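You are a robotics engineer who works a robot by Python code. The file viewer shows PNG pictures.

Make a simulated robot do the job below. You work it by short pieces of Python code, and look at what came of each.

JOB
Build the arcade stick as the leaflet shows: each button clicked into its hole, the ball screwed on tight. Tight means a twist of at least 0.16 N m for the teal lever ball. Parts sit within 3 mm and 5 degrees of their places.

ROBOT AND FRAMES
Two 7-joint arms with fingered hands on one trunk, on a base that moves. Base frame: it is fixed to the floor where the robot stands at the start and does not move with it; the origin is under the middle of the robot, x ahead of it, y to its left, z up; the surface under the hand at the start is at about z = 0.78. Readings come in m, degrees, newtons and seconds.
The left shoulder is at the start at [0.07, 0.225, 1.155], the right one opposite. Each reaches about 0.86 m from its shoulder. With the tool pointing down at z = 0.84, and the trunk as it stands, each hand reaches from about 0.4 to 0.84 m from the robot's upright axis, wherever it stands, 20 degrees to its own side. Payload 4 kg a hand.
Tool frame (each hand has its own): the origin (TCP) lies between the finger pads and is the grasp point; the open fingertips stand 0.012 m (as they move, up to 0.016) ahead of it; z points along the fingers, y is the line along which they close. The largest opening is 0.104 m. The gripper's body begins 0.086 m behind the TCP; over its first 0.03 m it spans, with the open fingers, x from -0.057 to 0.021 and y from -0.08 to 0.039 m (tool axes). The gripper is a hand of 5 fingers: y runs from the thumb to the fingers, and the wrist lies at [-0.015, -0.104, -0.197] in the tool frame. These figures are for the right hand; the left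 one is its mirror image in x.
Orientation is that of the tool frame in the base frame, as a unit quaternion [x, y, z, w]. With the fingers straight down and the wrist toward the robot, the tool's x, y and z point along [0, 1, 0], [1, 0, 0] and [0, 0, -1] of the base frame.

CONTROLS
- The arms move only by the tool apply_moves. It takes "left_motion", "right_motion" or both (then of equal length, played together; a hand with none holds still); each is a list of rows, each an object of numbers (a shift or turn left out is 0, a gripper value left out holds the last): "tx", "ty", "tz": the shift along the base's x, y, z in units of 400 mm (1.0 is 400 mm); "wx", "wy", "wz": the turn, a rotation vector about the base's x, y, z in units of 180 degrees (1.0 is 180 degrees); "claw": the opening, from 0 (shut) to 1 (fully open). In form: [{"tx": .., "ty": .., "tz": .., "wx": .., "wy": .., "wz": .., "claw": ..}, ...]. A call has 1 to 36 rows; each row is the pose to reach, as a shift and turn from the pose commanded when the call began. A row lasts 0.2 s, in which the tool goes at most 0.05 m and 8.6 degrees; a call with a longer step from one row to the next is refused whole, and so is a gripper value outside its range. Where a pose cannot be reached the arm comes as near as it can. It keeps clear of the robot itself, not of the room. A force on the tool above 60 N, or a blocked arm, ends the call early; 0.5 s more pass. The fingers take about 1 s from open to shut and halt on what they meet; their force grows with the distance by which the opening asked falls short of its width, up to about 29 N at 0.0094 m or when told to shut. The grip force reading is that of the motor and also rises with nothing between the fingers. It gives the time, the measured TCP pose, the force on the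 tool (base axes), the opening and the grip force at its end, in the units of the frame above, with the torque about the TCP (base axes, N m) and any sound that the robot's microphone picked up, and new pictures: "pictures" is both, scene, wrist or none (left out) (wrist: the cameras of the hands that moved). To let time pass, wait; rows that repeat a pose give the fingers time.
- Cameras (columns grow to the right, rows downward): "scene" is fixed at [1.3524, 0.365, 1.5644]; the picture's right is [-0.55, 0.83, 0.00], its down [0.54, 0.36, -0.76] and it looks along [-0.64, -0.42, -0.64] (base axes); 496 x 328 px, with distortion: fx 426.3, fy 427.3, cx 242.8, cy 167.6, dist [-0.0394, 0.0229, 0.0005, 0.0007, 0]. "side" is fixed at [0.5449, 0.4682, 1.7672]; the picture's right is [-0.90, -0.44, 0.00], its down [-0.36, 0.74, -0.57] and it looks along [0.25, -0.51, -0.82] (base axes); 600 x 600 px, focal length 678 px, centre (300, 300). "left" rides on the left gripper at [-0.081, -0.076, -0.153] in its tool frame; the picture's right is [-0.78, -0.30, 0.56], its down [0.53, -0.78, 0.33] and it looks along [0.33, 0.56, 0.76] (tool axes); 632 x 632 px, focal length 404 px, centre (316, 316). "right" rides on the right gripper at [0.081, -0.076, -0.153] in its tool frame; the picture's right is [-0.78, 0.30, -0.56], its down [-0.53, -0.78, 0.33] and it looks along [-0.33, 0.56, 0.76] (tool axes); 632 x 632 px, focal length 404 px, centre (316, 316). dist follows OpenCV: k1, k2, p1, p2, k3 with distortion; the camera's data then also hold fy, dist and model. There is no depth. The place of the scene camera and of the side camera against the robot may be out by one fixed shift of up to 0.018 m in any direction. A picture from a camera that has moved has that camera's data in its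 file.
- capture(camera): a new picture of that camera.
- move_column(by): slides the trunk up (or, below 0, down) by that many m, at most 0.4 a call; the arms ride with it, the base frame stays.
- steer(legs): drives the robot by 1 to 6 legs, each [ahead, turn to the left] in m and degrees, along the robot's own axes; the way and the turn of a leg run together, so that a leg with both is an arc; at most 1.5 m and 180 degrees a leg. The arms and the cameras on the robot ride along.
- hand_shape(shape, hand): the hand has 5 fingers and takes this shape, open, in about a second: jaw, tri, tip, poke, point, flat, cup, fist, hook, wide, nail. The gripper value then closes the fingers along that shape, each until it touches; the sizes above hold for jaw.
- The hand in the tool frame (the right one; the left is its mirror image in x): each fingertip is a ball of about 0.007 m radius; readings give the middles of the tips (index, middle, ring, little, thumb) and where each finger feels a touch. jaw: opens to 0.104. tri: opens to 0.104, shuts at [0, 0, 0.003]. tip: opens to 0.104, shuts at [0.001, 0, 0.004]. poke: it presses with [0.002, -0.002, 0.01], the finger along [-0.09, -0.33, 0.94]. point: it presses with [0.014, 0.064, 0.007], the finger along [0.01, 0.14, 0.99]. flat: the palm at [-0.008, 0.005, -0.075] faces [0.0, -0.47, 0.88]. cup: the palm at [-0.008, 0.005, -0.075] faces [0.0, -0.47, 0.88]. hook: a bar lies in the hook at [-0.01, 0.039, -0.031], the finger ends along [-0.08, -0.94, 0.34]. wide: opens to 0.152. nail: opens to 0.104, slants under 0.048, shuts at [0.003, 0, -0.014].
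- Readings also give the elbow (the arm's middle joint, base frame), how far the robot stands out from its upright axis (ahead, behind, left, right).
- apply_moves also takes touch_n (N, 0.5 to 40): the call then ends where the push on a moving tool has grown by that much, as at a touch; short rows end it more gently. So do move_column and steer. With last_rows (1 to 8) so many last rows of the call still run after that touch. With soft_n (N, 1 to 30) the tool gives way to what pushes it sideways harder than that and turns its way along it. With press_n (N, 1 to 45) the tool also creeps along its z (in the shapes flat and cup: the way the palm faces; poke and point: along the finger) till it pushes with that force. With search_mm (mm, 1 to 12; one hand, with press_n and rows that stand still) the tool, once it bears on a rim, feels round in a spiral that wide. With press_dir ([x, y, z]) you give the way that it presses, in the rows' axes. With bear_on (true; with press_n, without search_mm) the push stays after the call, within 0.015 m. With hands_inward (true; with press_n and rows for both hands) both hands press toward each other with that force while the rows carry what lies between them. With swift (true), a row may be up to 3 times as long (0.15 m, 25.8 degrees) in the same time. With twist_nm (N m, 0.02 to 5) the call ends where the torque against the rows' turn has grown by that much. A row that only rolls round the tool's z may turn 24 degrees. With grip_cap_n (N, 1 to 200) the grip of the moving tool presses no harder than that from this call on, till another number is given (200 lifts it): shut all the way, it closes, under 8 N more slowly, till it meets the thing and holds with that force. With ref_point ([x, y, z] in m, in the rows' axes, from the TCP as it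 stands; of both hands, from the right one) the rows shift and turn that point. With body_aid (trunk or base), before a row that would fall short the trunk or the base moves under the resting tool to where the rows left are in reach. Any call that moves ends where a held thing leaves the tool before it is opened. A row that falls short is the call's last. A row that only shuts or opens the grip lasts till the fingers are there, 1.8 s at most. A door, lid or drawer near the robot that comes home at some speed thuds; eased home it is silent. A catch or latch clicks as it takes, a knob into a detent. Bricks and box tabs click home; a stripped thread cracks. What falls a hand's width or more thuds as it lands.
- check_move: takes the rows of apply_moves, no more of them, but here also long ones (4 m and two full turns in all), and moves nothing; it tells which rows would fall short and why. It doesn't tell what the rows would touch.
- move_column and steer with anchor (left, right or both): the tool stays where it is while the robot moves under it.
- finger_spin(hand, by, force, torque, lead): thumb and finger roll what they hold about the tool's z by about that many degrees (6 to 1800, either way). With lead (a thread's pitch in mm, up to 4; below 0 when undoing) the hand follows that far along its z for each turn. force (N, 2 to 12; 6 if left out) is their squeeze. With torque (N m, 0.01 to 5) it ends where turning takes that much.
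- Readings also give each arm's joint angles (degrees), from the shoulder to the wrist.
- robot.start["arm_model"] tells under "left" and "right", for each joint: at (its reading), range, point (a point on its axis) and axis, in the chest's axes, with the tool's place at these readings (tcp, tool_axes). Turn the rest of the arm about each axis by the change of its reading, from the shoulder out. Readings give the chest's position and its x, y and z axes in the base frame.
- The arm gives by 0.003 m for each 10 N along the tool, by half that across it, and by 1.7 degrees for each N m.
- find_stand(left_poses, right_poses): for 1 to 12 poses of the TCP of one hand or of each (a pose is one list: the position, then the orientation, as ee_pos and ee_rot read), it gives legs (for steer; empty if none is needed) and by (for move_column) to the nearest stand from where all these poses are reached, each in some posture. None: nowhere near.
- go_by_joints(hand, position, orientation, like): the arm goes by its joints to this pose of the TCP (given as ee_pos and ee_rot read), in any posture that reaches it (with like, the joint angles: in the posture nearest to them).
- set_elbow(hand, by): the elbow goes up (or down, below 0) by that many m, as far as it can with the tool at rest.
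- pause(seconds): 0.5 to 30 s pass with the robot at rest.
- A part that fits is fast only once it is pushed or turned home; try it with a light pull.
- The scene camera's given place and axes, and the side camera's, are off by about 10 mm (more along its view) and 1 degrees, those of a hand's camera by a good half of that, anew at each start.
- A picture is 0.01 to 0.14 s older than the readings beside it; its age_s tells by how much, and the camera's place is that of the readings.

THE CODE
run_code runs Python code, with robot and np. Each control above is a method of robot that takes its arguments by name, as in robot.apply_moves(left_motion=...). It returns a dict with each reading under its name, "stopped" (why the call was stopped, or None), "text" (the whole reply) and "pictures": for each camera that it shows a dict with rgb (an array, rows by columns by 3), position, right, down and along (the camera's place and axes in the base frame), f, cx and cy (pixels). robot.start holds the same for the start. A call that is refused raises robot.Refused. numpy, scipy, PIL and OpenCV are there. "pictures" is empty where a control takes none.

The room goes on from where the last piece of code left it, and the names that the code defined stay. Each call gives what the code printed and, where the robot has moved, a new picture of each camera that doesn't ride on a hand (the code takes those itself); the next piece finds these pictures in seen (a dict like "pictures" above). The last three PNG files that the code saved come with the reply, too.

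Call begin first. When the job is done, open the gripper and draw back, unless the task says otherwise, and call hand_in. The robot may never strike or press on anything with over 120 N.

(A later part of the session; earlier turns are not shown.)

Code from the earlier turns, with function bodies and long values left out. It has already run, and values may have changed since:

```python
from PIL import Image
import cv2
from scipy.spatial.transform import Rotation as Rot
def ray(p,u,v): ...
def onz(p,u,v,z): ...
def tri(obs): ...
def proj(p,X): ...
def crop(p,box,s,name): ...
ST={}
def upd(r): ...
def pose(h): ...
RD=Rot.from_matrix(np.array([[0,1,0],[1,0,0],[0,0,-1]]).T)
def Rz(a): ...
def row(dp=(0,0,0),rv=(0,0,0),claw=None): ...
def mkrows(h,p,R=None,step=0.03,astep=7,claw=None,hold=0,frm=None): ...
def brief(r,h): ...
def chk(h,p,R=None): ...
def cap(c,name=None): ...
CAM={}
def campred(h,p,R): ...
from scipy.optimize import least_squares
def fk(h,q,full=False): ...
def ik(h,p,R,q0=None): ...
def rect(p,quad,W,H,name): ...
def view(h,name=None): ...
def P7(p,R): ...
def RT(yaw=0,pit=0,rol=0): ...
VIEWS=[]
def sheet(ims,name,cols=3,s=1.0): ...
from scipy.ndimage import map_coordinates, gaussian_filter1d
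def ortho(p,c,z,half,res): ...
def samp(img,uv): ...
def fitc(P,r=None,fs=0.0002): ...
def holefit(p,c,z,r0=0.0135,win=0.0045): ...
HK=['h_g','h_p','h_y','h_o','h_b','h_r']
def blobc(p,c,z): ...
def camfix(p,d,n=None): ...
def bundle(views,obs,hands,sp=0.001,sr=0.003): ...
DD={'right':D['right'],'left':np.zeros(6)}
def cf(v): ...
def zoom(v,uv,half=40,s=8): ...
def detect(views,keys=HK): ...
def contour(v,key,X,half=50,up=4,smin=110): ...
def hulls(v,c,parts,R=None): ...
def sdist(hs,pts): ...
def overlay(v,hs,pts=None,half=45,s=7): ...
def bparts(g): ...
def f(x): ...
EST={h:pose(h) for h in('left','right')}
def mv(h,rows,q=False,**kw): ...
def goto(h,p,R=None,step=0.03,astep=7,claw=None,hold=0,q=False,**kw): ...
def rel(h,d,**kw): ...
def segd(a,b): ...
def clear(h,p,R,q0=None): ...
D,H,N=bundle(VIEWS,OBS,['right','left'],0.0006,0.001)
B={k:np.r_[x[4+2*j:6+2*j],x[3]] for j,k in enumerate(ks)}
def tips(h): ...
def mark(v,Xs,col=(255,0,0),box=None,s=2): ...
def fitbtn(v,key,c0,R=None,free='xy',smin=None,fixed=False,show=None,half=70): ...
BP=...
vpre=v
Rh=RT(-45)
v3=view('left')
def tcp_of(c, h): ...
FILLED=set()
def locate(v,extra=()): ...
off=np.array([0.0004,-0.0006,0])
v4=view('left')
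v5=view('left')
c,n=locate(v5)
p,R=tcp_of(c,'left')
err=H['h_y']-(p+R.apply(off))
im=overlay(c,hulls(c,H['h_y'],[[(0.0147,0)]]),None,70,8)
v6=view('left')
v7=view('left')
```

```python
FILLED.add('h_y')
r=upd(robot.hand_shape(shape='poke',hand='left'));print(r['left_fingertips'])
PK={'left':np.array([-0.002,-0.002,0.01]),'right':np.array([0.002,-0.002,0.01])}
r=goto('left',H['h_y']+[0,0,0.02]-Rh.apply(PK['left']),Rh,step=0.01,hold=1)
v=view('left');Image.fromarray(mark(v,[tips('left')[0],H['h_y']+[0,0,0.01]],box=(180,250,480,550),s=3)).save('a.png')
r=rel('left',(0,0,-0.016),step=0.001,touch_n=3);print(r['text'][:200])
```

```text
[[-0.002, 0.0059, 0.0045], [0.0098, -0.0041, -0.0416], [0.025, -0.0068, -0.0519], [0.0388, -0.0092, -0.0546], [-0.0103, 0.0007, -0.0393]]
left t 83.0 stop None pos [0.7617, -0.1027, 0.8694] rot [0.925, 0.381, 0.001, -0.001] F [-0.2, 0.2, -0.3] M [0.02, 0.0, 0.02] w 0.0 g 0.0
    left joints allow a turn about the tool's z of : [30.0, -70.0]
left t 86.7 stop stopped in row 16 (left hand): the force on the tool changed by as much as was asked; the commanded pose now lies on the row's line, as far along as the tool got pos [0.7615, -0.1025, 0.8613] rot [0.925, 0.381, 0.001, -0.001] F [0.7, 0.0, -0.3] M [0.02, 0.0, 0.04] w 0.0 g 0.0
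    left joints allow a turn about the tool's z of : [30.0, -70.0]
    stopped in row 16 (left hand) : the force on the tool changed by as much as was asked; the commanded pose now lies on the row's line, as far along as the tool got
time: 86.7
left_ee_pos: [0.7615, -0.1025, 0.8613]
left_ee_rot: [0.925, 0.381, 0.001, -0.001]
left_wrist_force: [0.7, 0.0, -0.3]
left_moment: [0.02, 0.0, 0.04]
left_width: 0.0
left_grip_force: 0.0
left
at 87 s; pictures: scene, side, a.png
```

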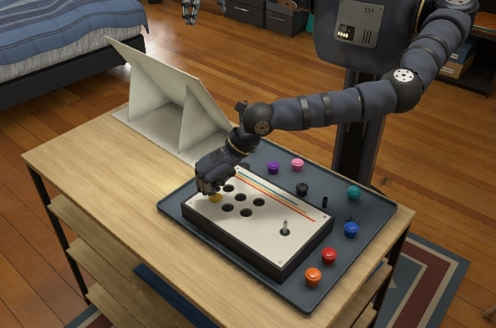

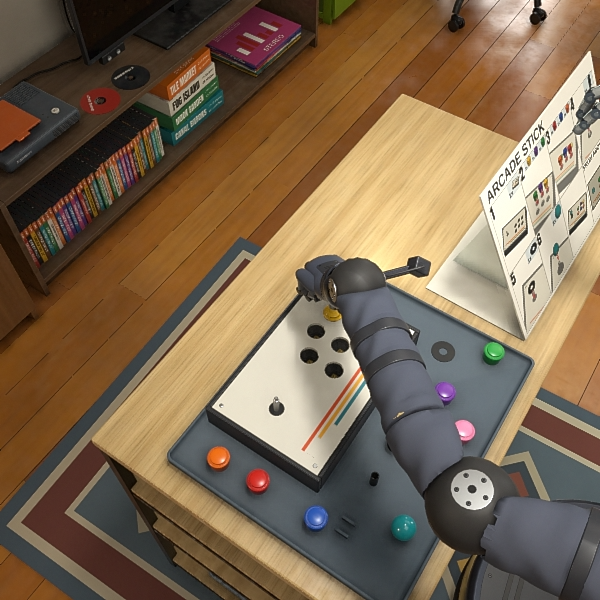

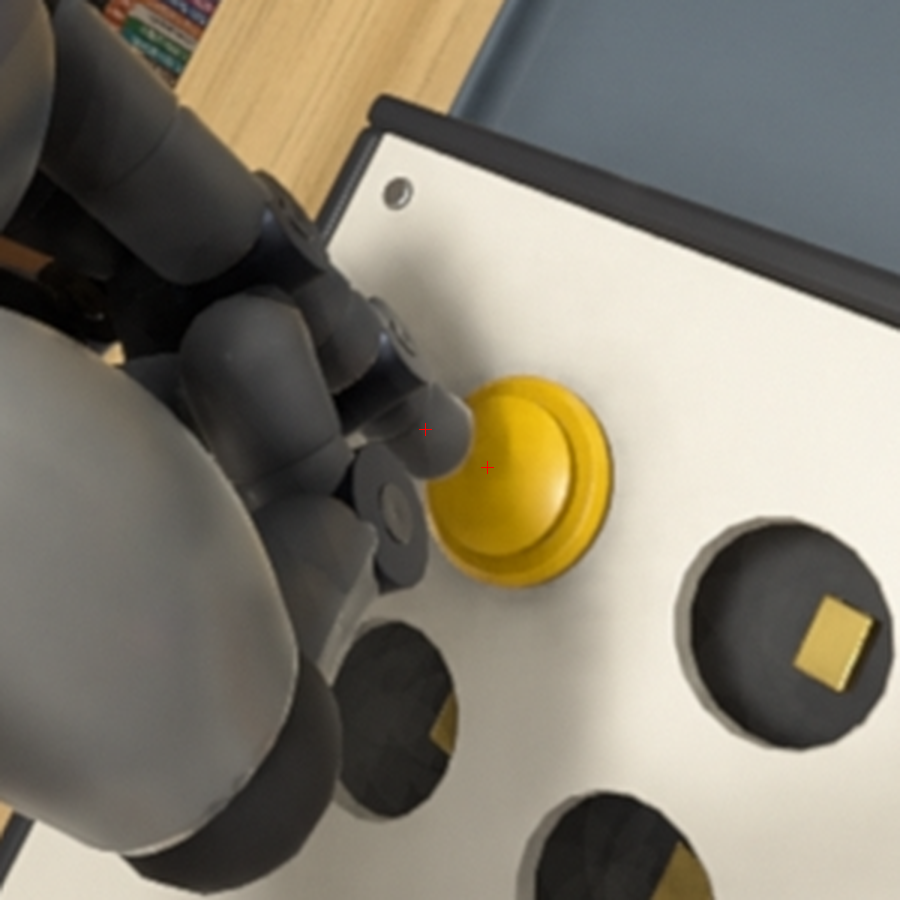

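```python
PK={'left':np.array([-0.002,0.0055,0.0115]),'right':np.array([0.002,0.0055,0.0115])}
r=rel('left',(0,0,0.004),q=True)
r=goto('left',H['h_y']+[0,0,0.0125]-Rh.apply(PK['left']),Rh,step=0.004,hold=1,q=True)
def extra(r): return {k:v for k,v in r.items() if k not in robot.start and 'mean force' not in k and 'joints allow' not in k}
def pressdown(h,n=12,d=0.0015,fmax=25):
    for i in range(n):
        r=rel(h,(0,0,-d),hold=2,q=True);F=r.get(h+'_mean force',r[h+'_wrist_force'])
        print(i,r[h+'_ee_pos'],F,r[h+'_fingertips'][0],extra(r))
        if F[2]>fmax or r['stopped'] or any('sound' in k or 'heard' in k for k in r): break
    return r
r=pressdown('left',10)
```

```text
0 [0.7569, -0.0983, 0.862] [-0.24, -0.31, -0.06] [-0.0021, -0.0005, 0.0031] {}
1 [0.7557, -0.0972, 0.8621] [-0.26, -0.11, 0.37] [-0.0021, -0.0005, 0.0031] {}
2 [0.7563, -0.0989, 0.8602] [0.36, -0.58, -0.06] [-0.0021, -0.0005, 0.0031] {}
3 [0.7554, -0.0979, 0.8592] [-0.48, 0.5, 0.85] [-0.0021, -0.0005, 0.0031] {'left_touch': [[-0.0049, 0.0041, 0.0111], None, None, None, None]}
4 [0.7553, -0.0981, 0.8594] [1.14, -0.14, 3.65] [-0.0026, 0.0013, 0.0035] {'left_touch': [[-0.0049, 0.0045, 0.0107], None, None, None, None], 'heard': 'snap'}
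at 92 s; pictures: scene, side
```

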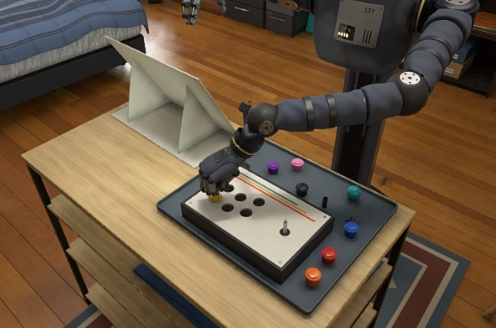

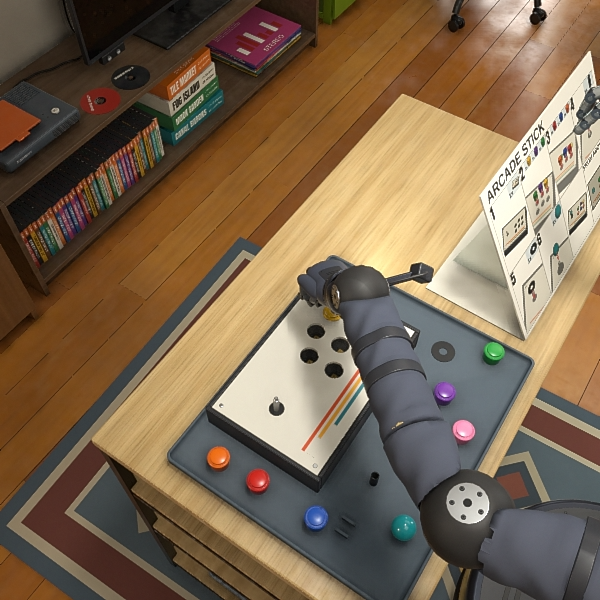

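```python
r=pressdown('left',6,0.0015,9)
r=rel('left',(0,0,0.04),step=0.012,hold=1)
v8=view('left')
c7,_=locate(v7);c8,n=locate(v8)
ims=[]
for c in(c7,c8):
    ims.append(overlay(c,hulls(c,H['h_y'],[[(0.0165,0)]]),None,50,8))
sheet(ims,'a.png',2)
```

```text
0 [0.7577, -0.099, 0.8581] [1.55, -0.58, 5.35] [-0.0039, -0.0015, 0.0033] {'left_touch': [[-0.0047, 0.0008, 0.0097], None, None, None, None]}
1 [0.7568, -0.0998, 0.8572] [1.48, -0.31, 5.2] [-0.0032, -0.0036, 0.0023] {'left_touch': [[-0.0054, 0.0012, 0.009], None, None, None, None]}
2 [0.7564, -0.0997, 0.8577] [0.49, 0.41, 8.33] [-0.0032, -0.0019, 0.0022] {'left_touch': [[-0.0052, 0.0009, 0.0096], None, None, None, None]}
3 [0.755, -0.0989, 0.8573] [-0.34, 1.44, 10.33] [-0.0028, -0.0011, 0.0019] {'left_touch': [[-0.005, 0.0018, 0.0099], None, None, None, None]}
left t 97.5 stop None pos [0.7558, -0.0981, 0.8902] rot [0.923, 0.386, 0.002, 0.003] F [1.1, -0.2, 0.1] M [-0.02, 0.01, 0.02] w 0.0 g 0.0
    left joints allow a turn about the tool's z of : [40.0, -80.0]
at 97 s; pictures: scene, side, a.png
```

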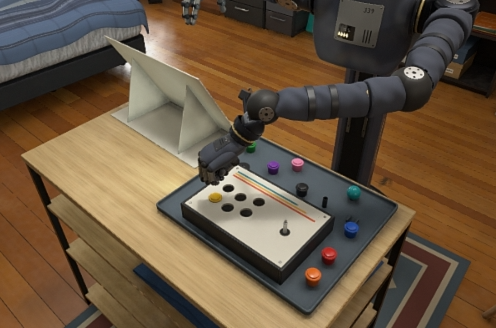

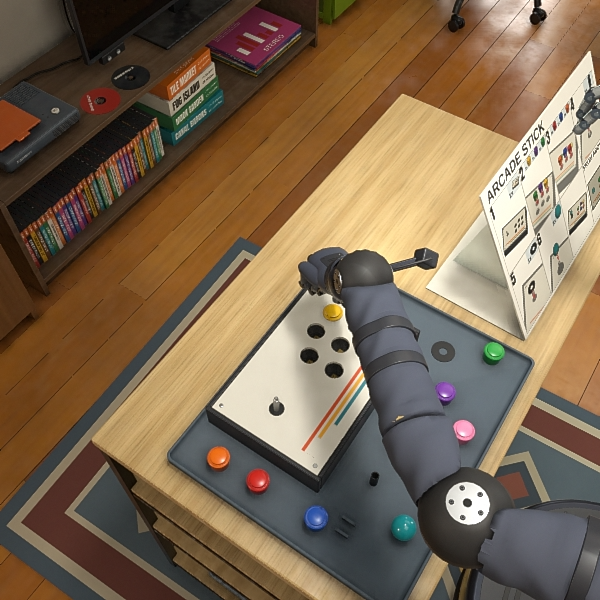

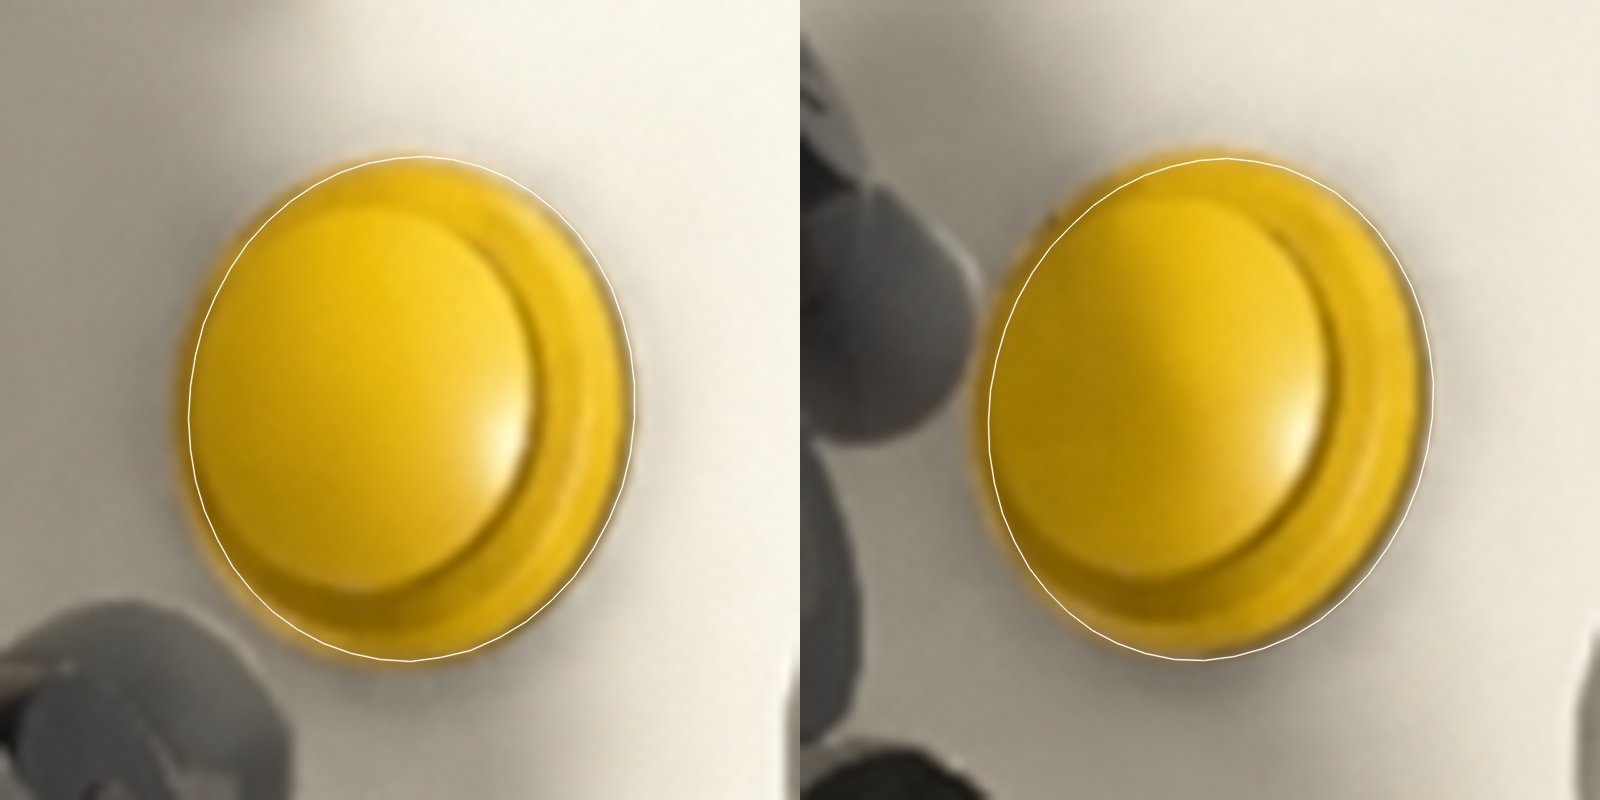

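```python
PK={'left':np.array([-0.003,0.001,0.0105]),'right':np.array([0.003,0.001,0.0105])}
BP=[[(0.0138,-0.0232),(0.0143,-0.022),(0.0143,0)],[(0.0165,-0.0015),(0.0165,0.0005),(0.0155,0.0015)],[(0.012,0),(0.012,0.004),(0.007,0.0055)]]
for k in B: B[k][2]=0.8118
def approach(h,key,R,zs=0.92):
    if EST[h][0][2]<zs-0.003: rel(h,(0,0,zs-EST[h][0][2]),q=True)
    if ST[h+'_shape']!='tri': upd(robot.hand_shape(shape='tri',hand=h))
    goto(h,np.r_[B[key][:2],zs],R,claw=0.48,q=True)
    goto(h,B[key]+[0,0,0.05],R,step=0.015,hold=2,q=True)
    v=view(h);X,q=fitbtn(v,key,B[key]);p,_=tcp_of(cf(v),h)
    print('seen',X.round(4),round(q,2),'model',B[key].round(4),'tcp',p.round(4),EST[h][0].round(4),ST[h+'_joint angles'],ST[h+'_elbow'])
    return v,X
def lower(h,key,R):
    r=goto(h,np.r_[B[key][:2],0.814],R,step=0.006,hold=2,touch_n=4)
    v=view(h);X,q=fitbtn(v,key,B[key]);p,Rr=tcp_of(cf(v),h);print('button in tool',Rr.inv().apply(X-p).round(4),round(q,2))
    return v
def grip(h):
    r=mv(h,[row(claw=0.0)]*3,grip_cap_n=7.5)
    r=rel(h,(0,0,0.024),step=0.008,hold=1);return view(h)
Rp=RT(-20)
v,X=approach('left','purple',Rp)
Image.fromarray(mark(v,list(tips('left')[[0,1,4]])+[B['purple']],box=(150,200,550,600),s=2)).save('a.png')
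assert np.linalg.norm(X-B['purple'])<0.003
va=lower('left','purple',Rp)
zoom(va,(320,400),100,4).save('b.png')
```

```text
seen [ 0.5469 -0.0626  0.8118] 0.73 model [ 0.5465 -0.0617  0.8118] tcp [ 0.5467 -0.0618  0.8604] [ 0.5468 -0.0615  0.8614] [78.2, 16.1, -96.2, 112.5, 39.1, -78.6, 82.4] [0.4725, 0.298, 1.0801]
left t 105.3 stop None pos [0.5455, -0.0635, 0.8128] rot [0.819, 0.574, -0.001, -0.002] F [-0.7, 0.4, 0.0] M [0.02, 0.03, -0.06] w 0.05 g 0.0
    left_mean force : [-0.05, -0.05, -0.24]
    right_mean force : [0.16, 0.1, 0.42]
    left joints allow a turn about the tool's z of : [50.0, -110.0]
button in tool [0.001  0.001  0.0005] 0.6
at 105 s; pictures: scene, side, a.png, b.png
```

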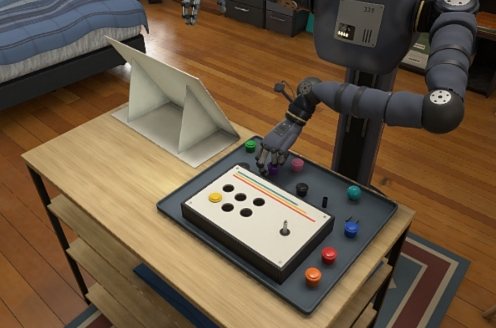

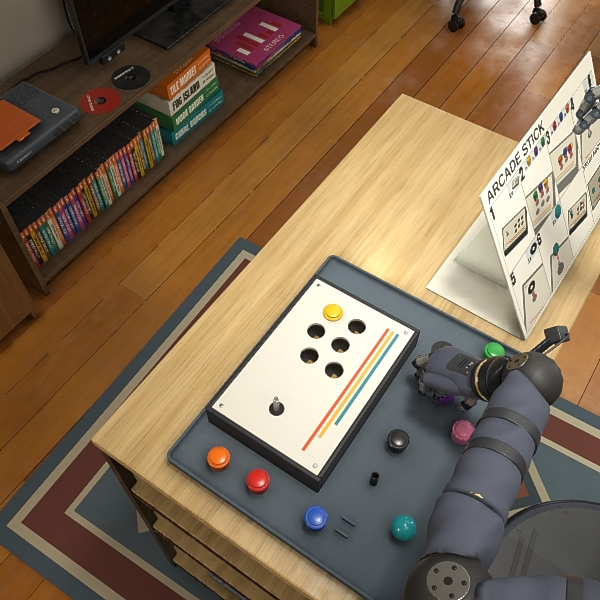

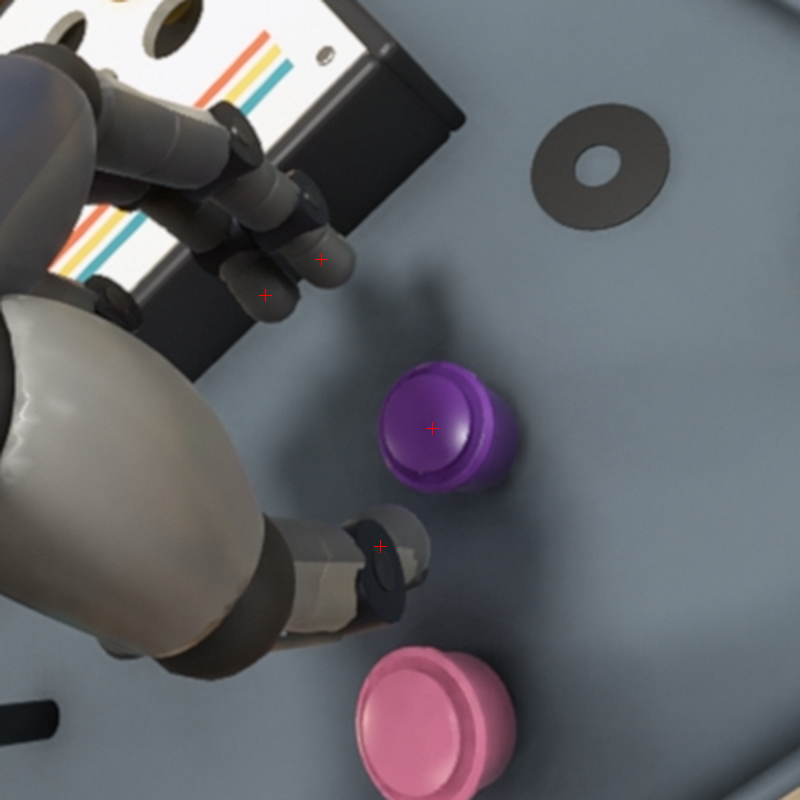

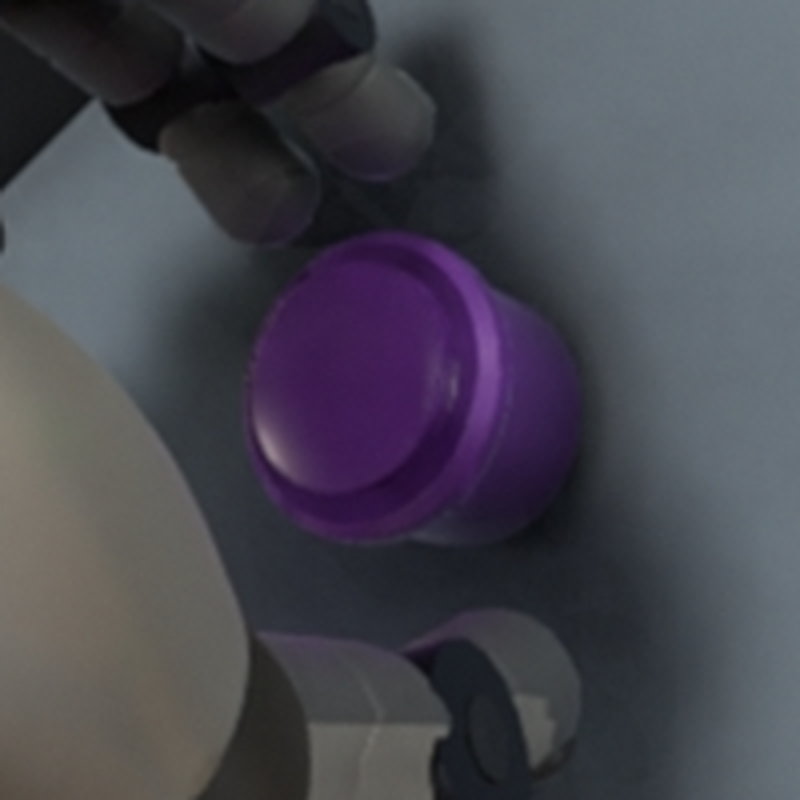

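```python
r=rel('left',(0.0008,0.0008,0.0012),hold=1,q=True)
vb=grip('left')
def toolcenter(h):
    T=ST.get(h+'_touch');P=np.array([t for t in T if t is not None])
    return fitc(P[:,:2],0.0165,0.01)[0]
OFF=np.array([0.0004,-0.0006,0])
def overhole(h,hk,R,off=OFF):
    rel(h,(0,0,0.9-EST[h][0][2]),step=0.015,q=True)
    goto(h,H[hk]+[0,0,0.06]-R.apply(off),R,step=0.02,astep=5,q=True)
    goto(h,H[hk]+[0,0,0.036]-R.apply(off),R,step=0.01,hold=2,q=True)
    for it in range(3):
        v=view(h);c,n=locate(v,EXTRA(v));p,Rr=tcp_of(c,h);err=H[hk]-(p+Rr.apply(off));print(n,p.round(4),err.round(4),np.degrees((Rr*R.inv()).as_rotvec()).round(2),ST[h+'_touch'])
        if it and np.linalg.norm(err[:2])<0.0006: break
        if it<2: rel(h,(err[0],err[1],0.872-p[2]),step=0.008,hold=2,q=True)
    return v,c,p,Rr
EXTRA=lambda v:()
v,c,p,R=overhole('left','h_p',Rp)
def showal(c,p,R,hk,name='a.png',off=OFF):
    o=np.array([250,330]);im=np.array(zoom(c,(325,405),75,7));o=np.array([325,405])-75
    for hh in hulls(c,H[hk],[[(0.0147,0)]])+hulls(c,p+R.apply(off+[0,0,0.002]),BP[:2],None): cv2.polylines(im,[((hh-o)*7).astype('i4')],True,(255,255,255),1,cv2.LINE_AA)
    Image.fromarray(im).save(name)
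showal(c,p,R,'h_p')
```

```text
left t 108.2 stop None pos [0.5479, -0.0613, 0.813] rot [0.819, 0.574, -0.001, -0.001] F [-0.2, -0.3, -0.6] M [0.03, 0.03, -0.02] w 0.025 g 7.9
    left_mean force : [0.16, -0.19, 0.1]
    left_touch : [[-0.0079, 0.0136, 0.0017], [0.006, 0.0145, 0.0027], None, None, [-0.0011, -0.0186, 0.0031]]
    right_mean force : [0.05, 0.02, -0.04]
    left joints allow a turn about the tool's z of : [50.0, -110.0]
left t 109.4 stop None pos [0.5472, -0.061, 0.8382] rot [0.819, 0.574, -0.001, -0.001] F [-0.2, 0.3, -0.5] M [0.01, -0.01, -0.02] w 0.0251 g 7.5
    left_touch : [[-0.0082, 0.0142, 0.0026], [0.0058, 0.0139, 0.0027], None, None, [-0.0004, -0.018, 0.0031]]
    left joints allow a turn about the tool's z of : [220.0, -110.0]
2 [ 0.7695 -0.0597  0.8762] [-0.0002 -0.0003 -0.0361] [ 0.15  0.24 -0.03] [[-0.0081, 0.0144, 0.0022], [0.0059, 0.0139, 0.0035], None, None, [-0.0007, -0.0178, 0.0026]]
2 [ 0.7696 -0.0597  0.872 ] [-0.0004 -0.0002 -0.0319] [0.06 0.27 0.12] [[-0.0077, 0.0144, 0.0024], [0.0057, 0.0138, 0.0021], None, None, [-0.0017, -0.0179, 0.0032]]
at 116 s; pictures: scene, side, a.png
```

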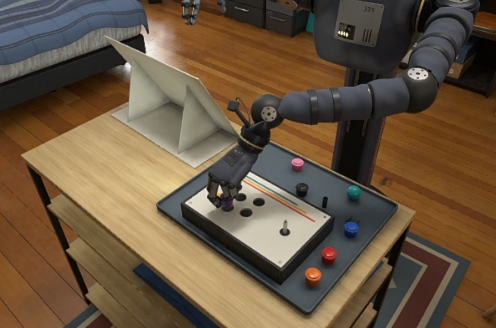

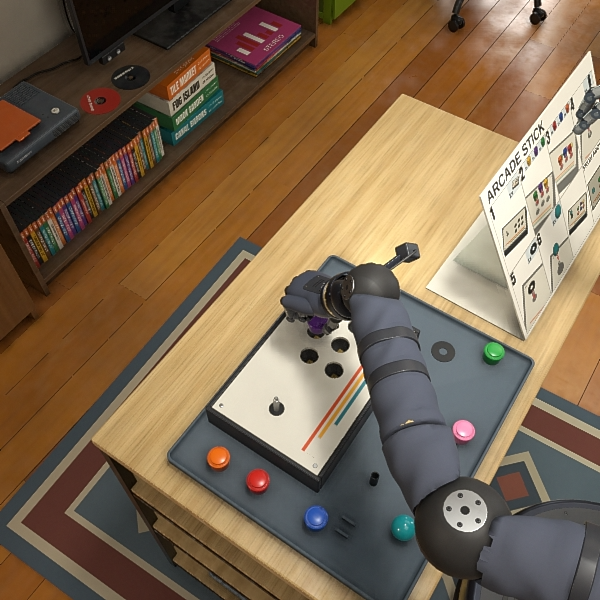

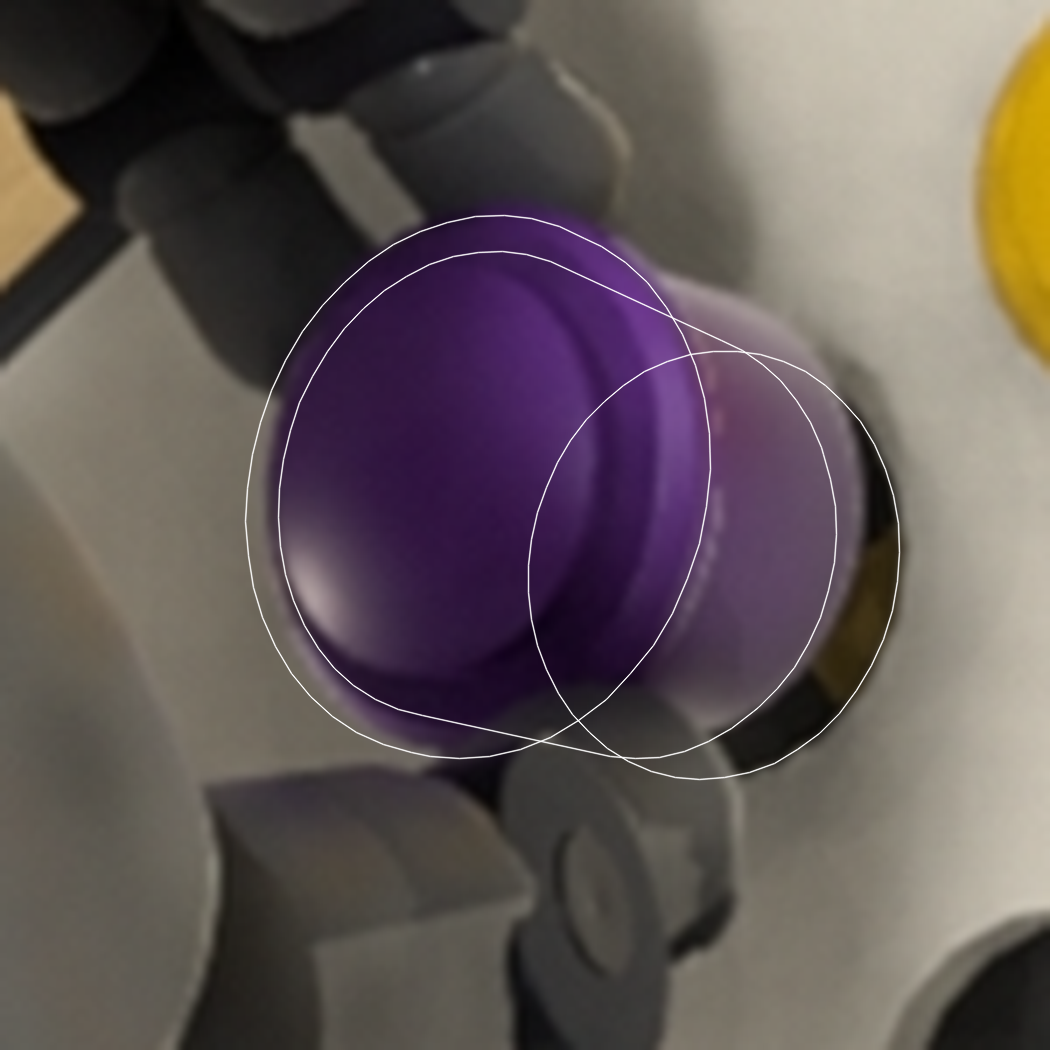

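```python
def edgepts(c,hs,win,occ=None,n=4,own=()):
    img=cv2.cvtColor(c['rgb'],cv2.COLOR_RGB2LAB).astype(float);out=[]
    s=np.arange(-win,win+0.01,0.25)
    for i,h in enumerate(hs):
        hc=np.r_[h,h[:1]];L=np.r_[0,np.cumsum(np.linalg.norm(np.diff(hc,axis=0),axis=1))]
        t=np.arange(0,L[-1],2.0);P=np.stack([np.interp(t,L,hc[:,0]),np.interp(t,L,hc[:,1])],1)
        T=np.roll(P,-1,0)-np.roll(P,1,0);Nn=np.stack([T[:,1],-T[:,0]],1);Nn/=np.linalg.norm(Nn,axis=1)[:,None]
        others=[g for j,g in enumerate(hs) if j!=i]
        ok=np.ones(len(P),bool) if (i in own or not others) else sdist(others,P)>1.5
        if occ is not None: ok&=~occ(P)
        for p,nn in zip(P[ok],Nn[ok]):
            uv=p+s[:,None]*nn
            g=np.sqrt(sum((w*gaussian_filter1d(samp(img[...,k],uv),3,order=1))**2 for k,w in enumerate((1,1.6,1.6))))
            g=g*np.exp(-0.5*(s/win)**2);j=g.argmax()
            if 0<j<len(s)-1 and g[j]>0.7: out.append((i,uv[j]))
    return out
def thumbocc(c,h,p,R,rad=0.0095):
    if p is None: return None
    T=p+R.apply(np.array(ST[h+'_fingertips'][4])+np.array([[0,0,0],[0,-0.001,-0.008],[0,-0.003,-0.016],[0,-0.005,-0.025]]))
    uv=proj(c,T);rr=rad*c['f']/((T-c['position'])@c['along'])
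    return lambda P:(np.linalg.norm(P[:,None]-uv[None],axis=2)<rr[None]).any(1)
def efit(c,parts,X0,R0=None,sig=(0.002,0.002,0.001,0.1,0.1),occ=None,wins=(7,4,3,2),own=()):
    R0=R0 or Rot.identity();x=np.zeros(5);sig=np.array(sig)
    def mk(x): return hulls(c,np.array(X0)+x[:3],parts,Rot.from_rotvec([x[3],x[4],0])*R0)
    for w in wins:
        E=edgepts(c,mk(x),w,occ,own=own);I=np.array([e[0] for e in E]);P=np.array([e[1] for e in E])
        def g(x):
            hs=mk(x);return np.concatenate([sdist([hs[i]],P[I==i]) for i in range(len(hs)) if (I==i).any()]+[x/sig])
        s=least_squares(g,x,x_scale=np.array([1e-3]*3+[0.05]*2),loss='soft_l1',f_scale=0.6);x=s.x
    return np.array(X0)+x[:3],Rot.from_rotvec([x[3],x[4],0])*R0,mk(x),P,np.median(np.abs(s.fun[:-5]))
def draw(c,hs,P=None,ctr=(325,405),half=75,s=6,hs2=()):
    im=np.array(zoom(c,ctr,half,s));o=np.array([int(ctr[0]),int(ctr[1])])-half
    for hh in hs: cv2.polylines(im,[((hh-o)*s).astype('i4')],True,(255,255,255),1,cv2.LINE_AA)
    for hh in hs2: cv2.polylines(im,[((hh-o)*s).astype('i4')],True,(0,255,0),1,cv2.LINE_AA)
    if P is not None:
        for q in (P-o)*s: cv2.circle(im,(int(q[0]),int(q[1])),2,(255,0,0),-1)
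    return im
# dimensions from the upright buttons before the grasp
def BPg(rb,L,rf): return [[(rb-0.0004,-L),(rb,-L+0.001),(rb,0)],[(rf,-0.0015),(rf,0.0003),(rf-0.001,0.0015)]]
for rb,L,rf in[(0.0143,0.0232,0.0165),(0.0143,0.0245,0.0162),(0.0145,0.024,0.0162),(0.014,0.025,0.016)]:
    for vv,k in((vpre,'yellow'),(va,'purple')):
        X,Rb,hs,P,e=efit(cf(vv),BPg(rb,L,rf),B[k],sig=(0.003,0.003,0.003,0.2,0.2),own=(1,));print(rb,L,rf,k,(X-B[k]).round(4),np.degrees(Rb.as_rotvec()).round(1),round(e,2))
BQ=BPg(0.0143,0.0245,0.0162)
X,Rb,hs,P,e=efit(cf(va),BQ,B['purple'],own=(1,));i1=draw(cf(va),hs,P)
X,Rb,hs,P,e=efit(c,BQ,p+R.apply([0,0,0.002]),occ=thumbocc(c,'left',p,R),own=(1,));i2=draw(c,hs,P)
print(R.inv().apply(X-p).round(4),np.degrees(Rb.as_rotvec()).round(1),e,'bottom',(X+Rb.apply([0,0,-0.0245])-H['h_p']).round(4))
sheet([i1,i2],'a.png',2)
```

```text
0.0143 0.0232 0.0165 yellow [-0.0002  0.0004  0.001 ] [1.1 1.5 0. ] 0.24
0.0143 0.0232 0.0165 purple [0.0001 0.0007 0.0009] [-0.9  1.8  0. ] 0.23
0.0143 0.0245 0.0162 yellow [-0.0005  0.0004  0.0013] [ 0.5 -0.7  0. ] 0.25
0.0143 0.0245 0.0162 purple [-0.0004  0.0006  0.0015] [ 0.1 -0.5  0. ] 0.29
0.0145 0.024 0.0162 yellow [-0.0004  0.0004  0.0012] [ 0.5 -0.7  0. ] 0.25
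0.0145 0.024 0.0162 purple [-0.0003  0.0006  0.0014] [ 0.  -0.5  0. ] 0.28
0.014 0.025 0.016 yellow [-0.0015  0.0007  0.0028] [ 0.4 -1.   0. ] 0.27
0.014 0.025 0.016 purple [-0.0013  0.0001  0.0029] [ 0.1 -0.9  0. ] 0.3
[-0.0007 -0.0006  0.0015] [-4.9 -1.5  0. ] 0.2321897925180565 bottom [ 0.0007 -0.0029  0.006 ]
at 116 s; pictures: a.png
```

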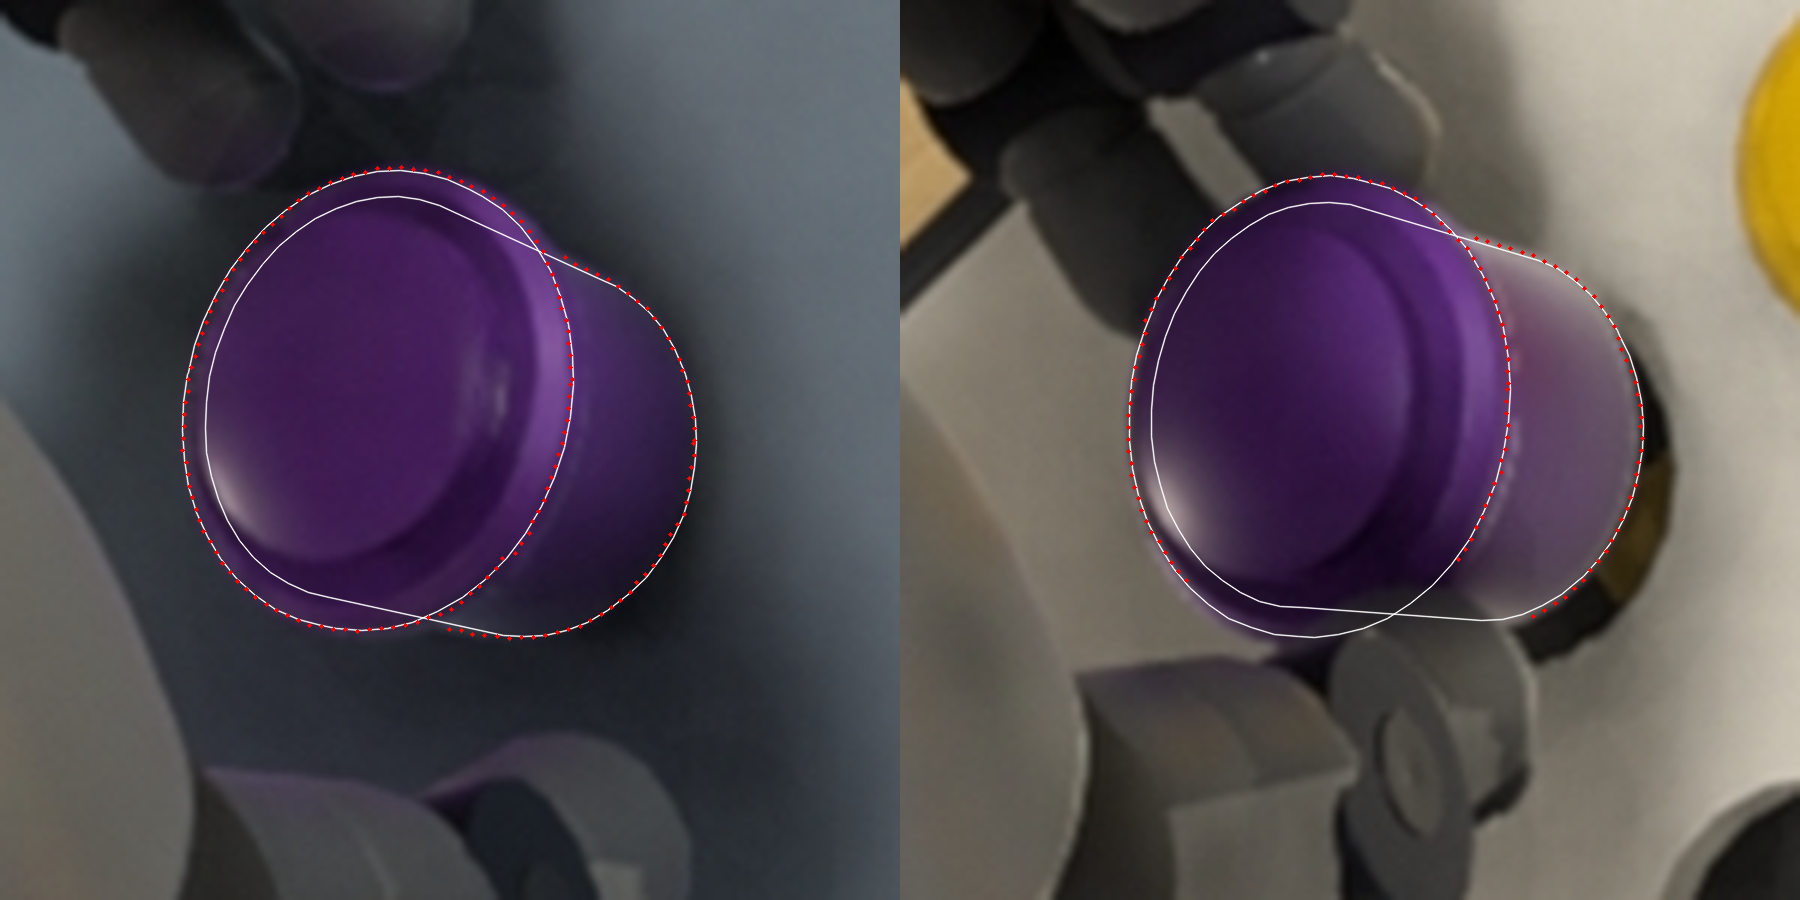

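```python
BQ=BPg(0.0144,0.0241,0.01625);LB=0.0241
for k in B: B[k][2]=0.813
def inhand(h,hk,guess=None,show='a.png'):
    v=view(h);c,n=locate(v,EXTRA(v));p,R=tcp_of(c,h)
    g=guess or (np.array([0,-0.0005,0.002]),Rot.identity()*RD.inv()*RD)
    X0=p+R.apply(g[0]);R0=None
    if guess:
        ax=R.apply(guess[1]);R0=Rot.align_vectors([ax],[[0,0,1]])[0]
    X,Rb,hs,P,e=efit(c,BQ,X0,R0,occ=thumbocc(c,h,p,R),own=(1,))
    bot=X+Rb.apply([0,0,-LB]);ax=Rb.apply([0,0,1])
    print('holes',n,'tcp',p.round(4),'in tool',R.inv().apply(X-p).round(4),'tilt',np.degrees(ax[:2]).round(1),'fit',round(e,2),'bottom-hole',(bot-H[hk]).round(4))
    if show: Image.fromarray(draw(c,hs,P,hs2=hulls(c,H[hk],[[(0.0147,0)]]))).save(show)
    return dict(p=p,R=R,bot=bot,ax=ax,guess=(R.inv().apply(X-p),R.inv().apply(ax)),e=e,c=c)
def correct(h,m,target):
    Rc=Rot.align_vectors([[0,0,1]],[m['ax']])[0]
    newp=np.array(target)+Rc.apply(m['p']-m['bot']);d=newp-m['p']
    return goto(h,EST[h][0]+d,Rc*EST[h][1],step=0.006,astep=2,hold=2,q=True)
def align(h,hk,m=None):
    m=m or inhand(h,hk)
    for it in range(3):
        correct(h,m,H[hk]+[0,0,0.005]);m=inhand(h,hk,m['guess'])
        if np.linalg.norm((m['bot']-H[hk])[:2])<0.0005 and np.degrees(np.linalg.norm(m['ax'][:2]))<1.5: break
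    return m
m=align('left','h_p')
def insert(h,hk,m,depth=0.0095):
    r=rel(h,(0,0,H[hk][2]-depth-m['bot'][2]),step=0.0015,hold=2,touch_n=3)
    return r,inhand(h,hk,m['guess'],show='b.png')
r,m2=insert('left','h_p',m)
```

```text
holes 2 tcp [ 0.7696 -0.0597  0.872 ] in tool [-0.0007 -0.0006  0.0015] tilt [-1.3  5. ] fit 0.23 bottom-hole [ 0.0005 -0.003   0.0064]
holes 2 tcp [ 0.769  -0.0594  0.8707] in tool [-0.0008 -0.0007  0.0014] tilt [-0.4  0.2] fit 0.24 bottom-hole [-0.0006 -0.0005  0.0051]
holes 2 tcp [ 0.7697 -0.058   0.871 ] in tool [-0.001  -0.0011  0.0014] tilt [-0.8 -0. ] fit 0.23 bottom-hole [-0.0002  0.0009  0.0054]
holes 2 tcp [ 0.7703 -0.0595  0.8706] in tool [-0.0007 -0.0012  0.0012] tilt [-0.6 -0.4] fit 0.22 bottom-hole [ 0.0003 -0.0001  0.0053]
left t 121.2 stop None pos [0.7694, -0.0605, 0.8543] rot [0.818, 0.573, 0.01, -0.05] F [-0.2, 0.2, 0.9] M [0.02, -0.01, -0.03] w 0.0244 g 7.2
    left_mean force : [0.25, 0.36, 0.05]
    left_touch : [[-0.0072, 0.0142, 0.0021], [0.0057, 0.0127, 0.0021], None, None, [-0.001, -0.018, 0.003]]
    right_mean force : [0.59, 0.01, 0.04]
    left joints allow a turn about the tool's z of : [50.0, -50.0]
holes 2 tcp [ 0.7705 -0.0599  0.8551] in tool [ 0.     -0.0003  0.0025] tilt [-0.4 -4.6] fit 0.24 bottom-hole [ 0.0015  0.0018 -0.0114]
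at 121 s; pictures: scene, side, a.png, b.png
```

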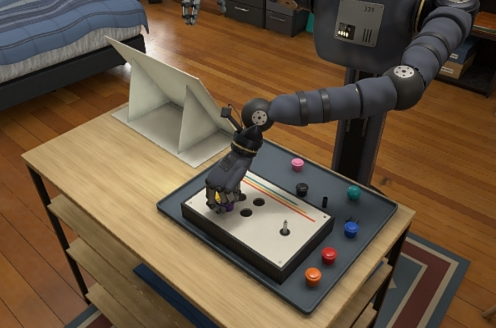

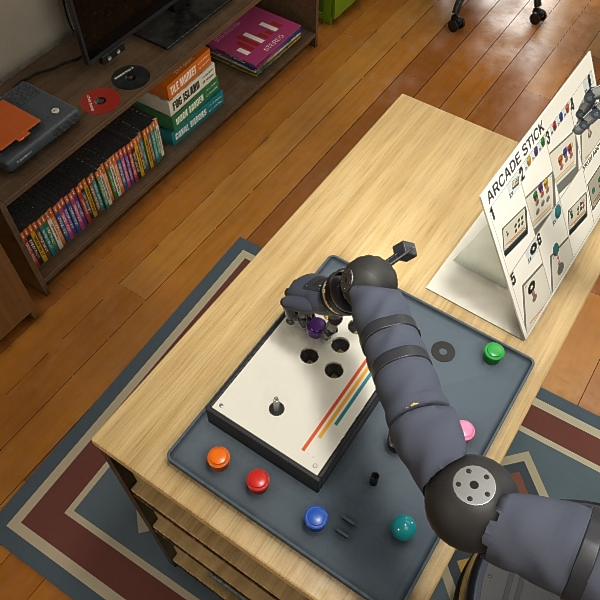

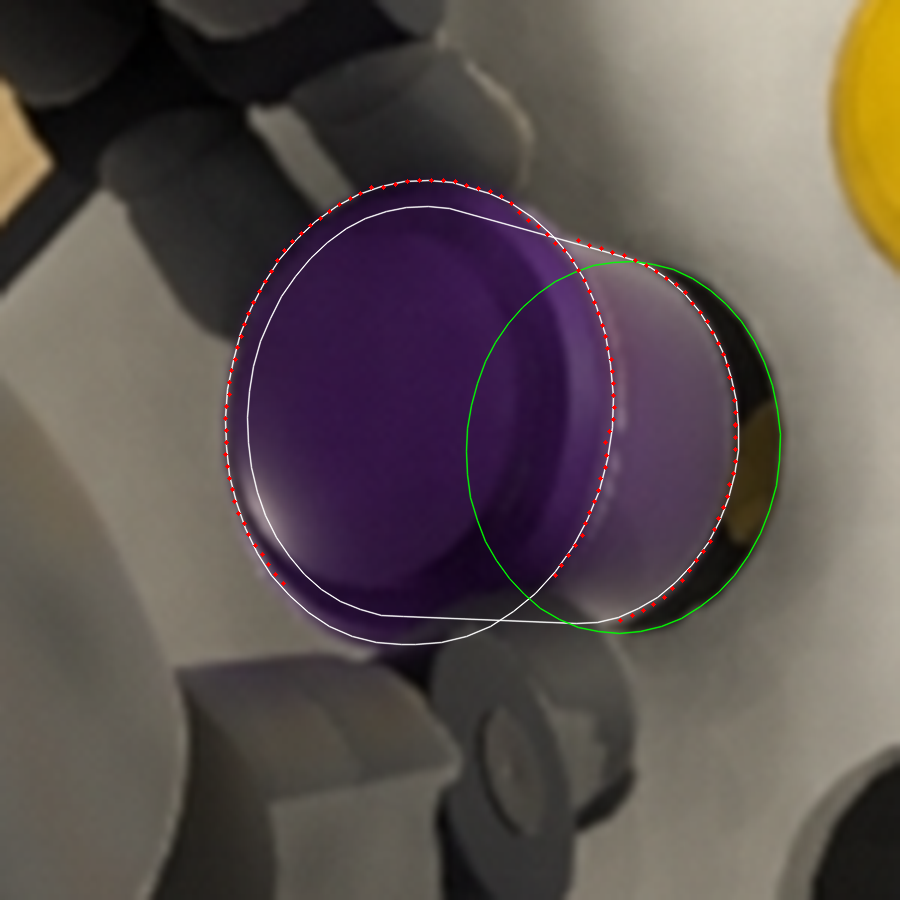

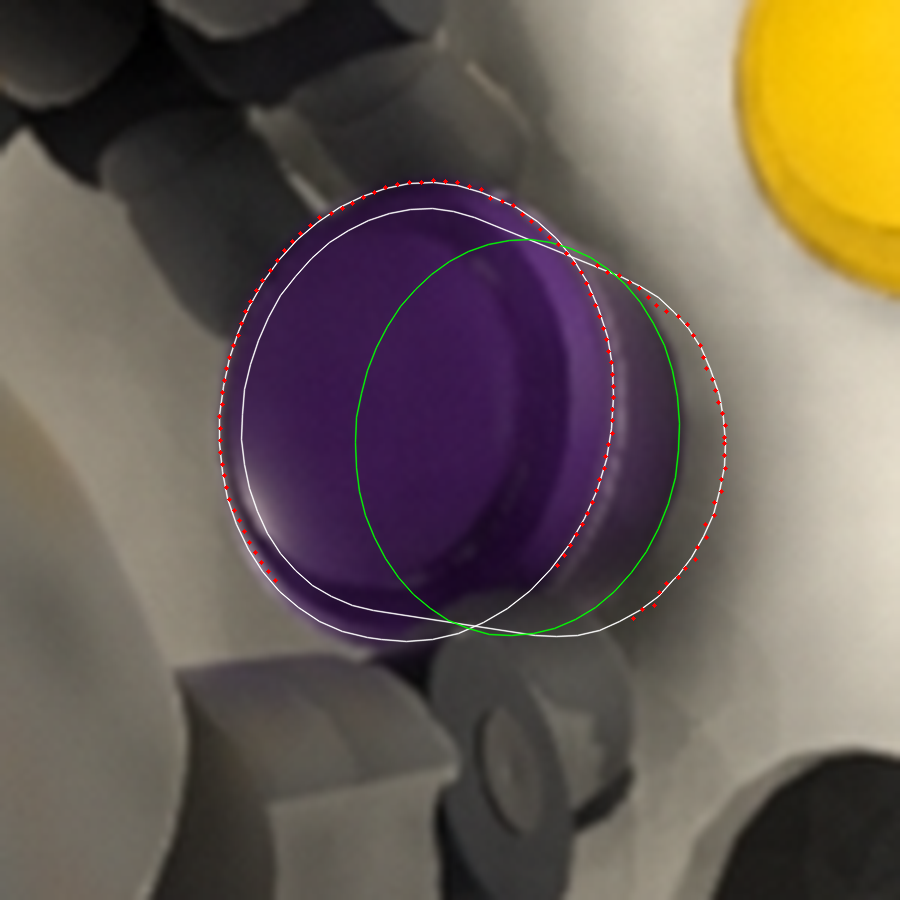

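```python
def release(h,hk):
    r=mv(h,[row(claw=0.36),row(claw=0.41),row(claw=0.41)],q=True);print(extra(r))
    r=rel(h,(0,0,0.04),step=0.012,hold=1,q=True);print(extra(r));FILLED.add(hk)
    return view(h)
def poke(h,hk,R,fmax=10):
    upd(robot.hand_shape(shape='poke',hand=h))
    goto(h,H[hk]+[0,0,0.03]-R.apply(PK[h]),R,step=0.01,claw=0,hold=3,q=True)
    goto(h,H[hk]+[0,0,0.0125]-R.apply(PK[h]),R,step=0.005,hold=1,q=True)
    heard=[]
    for i in range(14):
        r=rel(h,(0,0,-0.0015),hold=2,q=True);F=r.get(h+'_mean force',r[h+'_wrist_force'])
        print(i,r[h+'_ee_pos'],F,extra(r))
        if 'heard' in r: heard.append(r['heard'])
        if r['stopped'] or (heard and F[2]>8) or F[2]>fmax+6: break
    r=goto(h,H[hk]+[0,0,0.05],R,step=0.012,hold=1,q=True);print('heard',heard,extra(r))
    return view(h)
va=release('left','h_p');ca,_=locate(va)
vb=poke('left','h_p',Rp);cb,_=locate(vb)
sheet([draw(c,hulls(c,H['h_p'],[[(0.01625,0)]]),ctr=proj(c,H['h_p']),half=60) for c in(ca,cb)],'a.png',2)
```

```text
{}
{}
0 [0.7696, -0.0559, 0.8635] [-0.34, -0.05, 0.39] {}
1 [0.7694, -0.057, 0.8607] [0.34, -0.02, 0.0] {}
2 [0.7691, -0.0554, 0.8593] [0.9, -0.48, 0.98] {'left_touch': [[-0.0048, 0.0035, 0.0109], None, None, None, None]}
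3 [0.7689, -0.0558, 0.8593] [0.78, 0.29, 1.91] {'left_touch': [[-0.0052, 0.0043, 0.0111], None, None, None, None]}
4 [0.769, -0.0559, 0.8593] [0.22, 0.1, 5.39] {'left_touch': [[-0.0047, 0.0031, 0.0113], None, None, None, None], 'heard': 'snap'}
5 [0.7696, -0.0564, 0.8592] [0.52, 0.77, 6.54] {'left_touch': [[-0.0047, 0.0038, 0.0106], None, None, None, None]}
6 [0.7694, -0.0564, 0.8592] [0.81, 0.66, 9.37] {'left_touch': [[-0.0046, 0.0046, 0.0109], None, None, None, None]}
heard ['snap'] {}
at 134 s; pictures: scene, side, a.png
```

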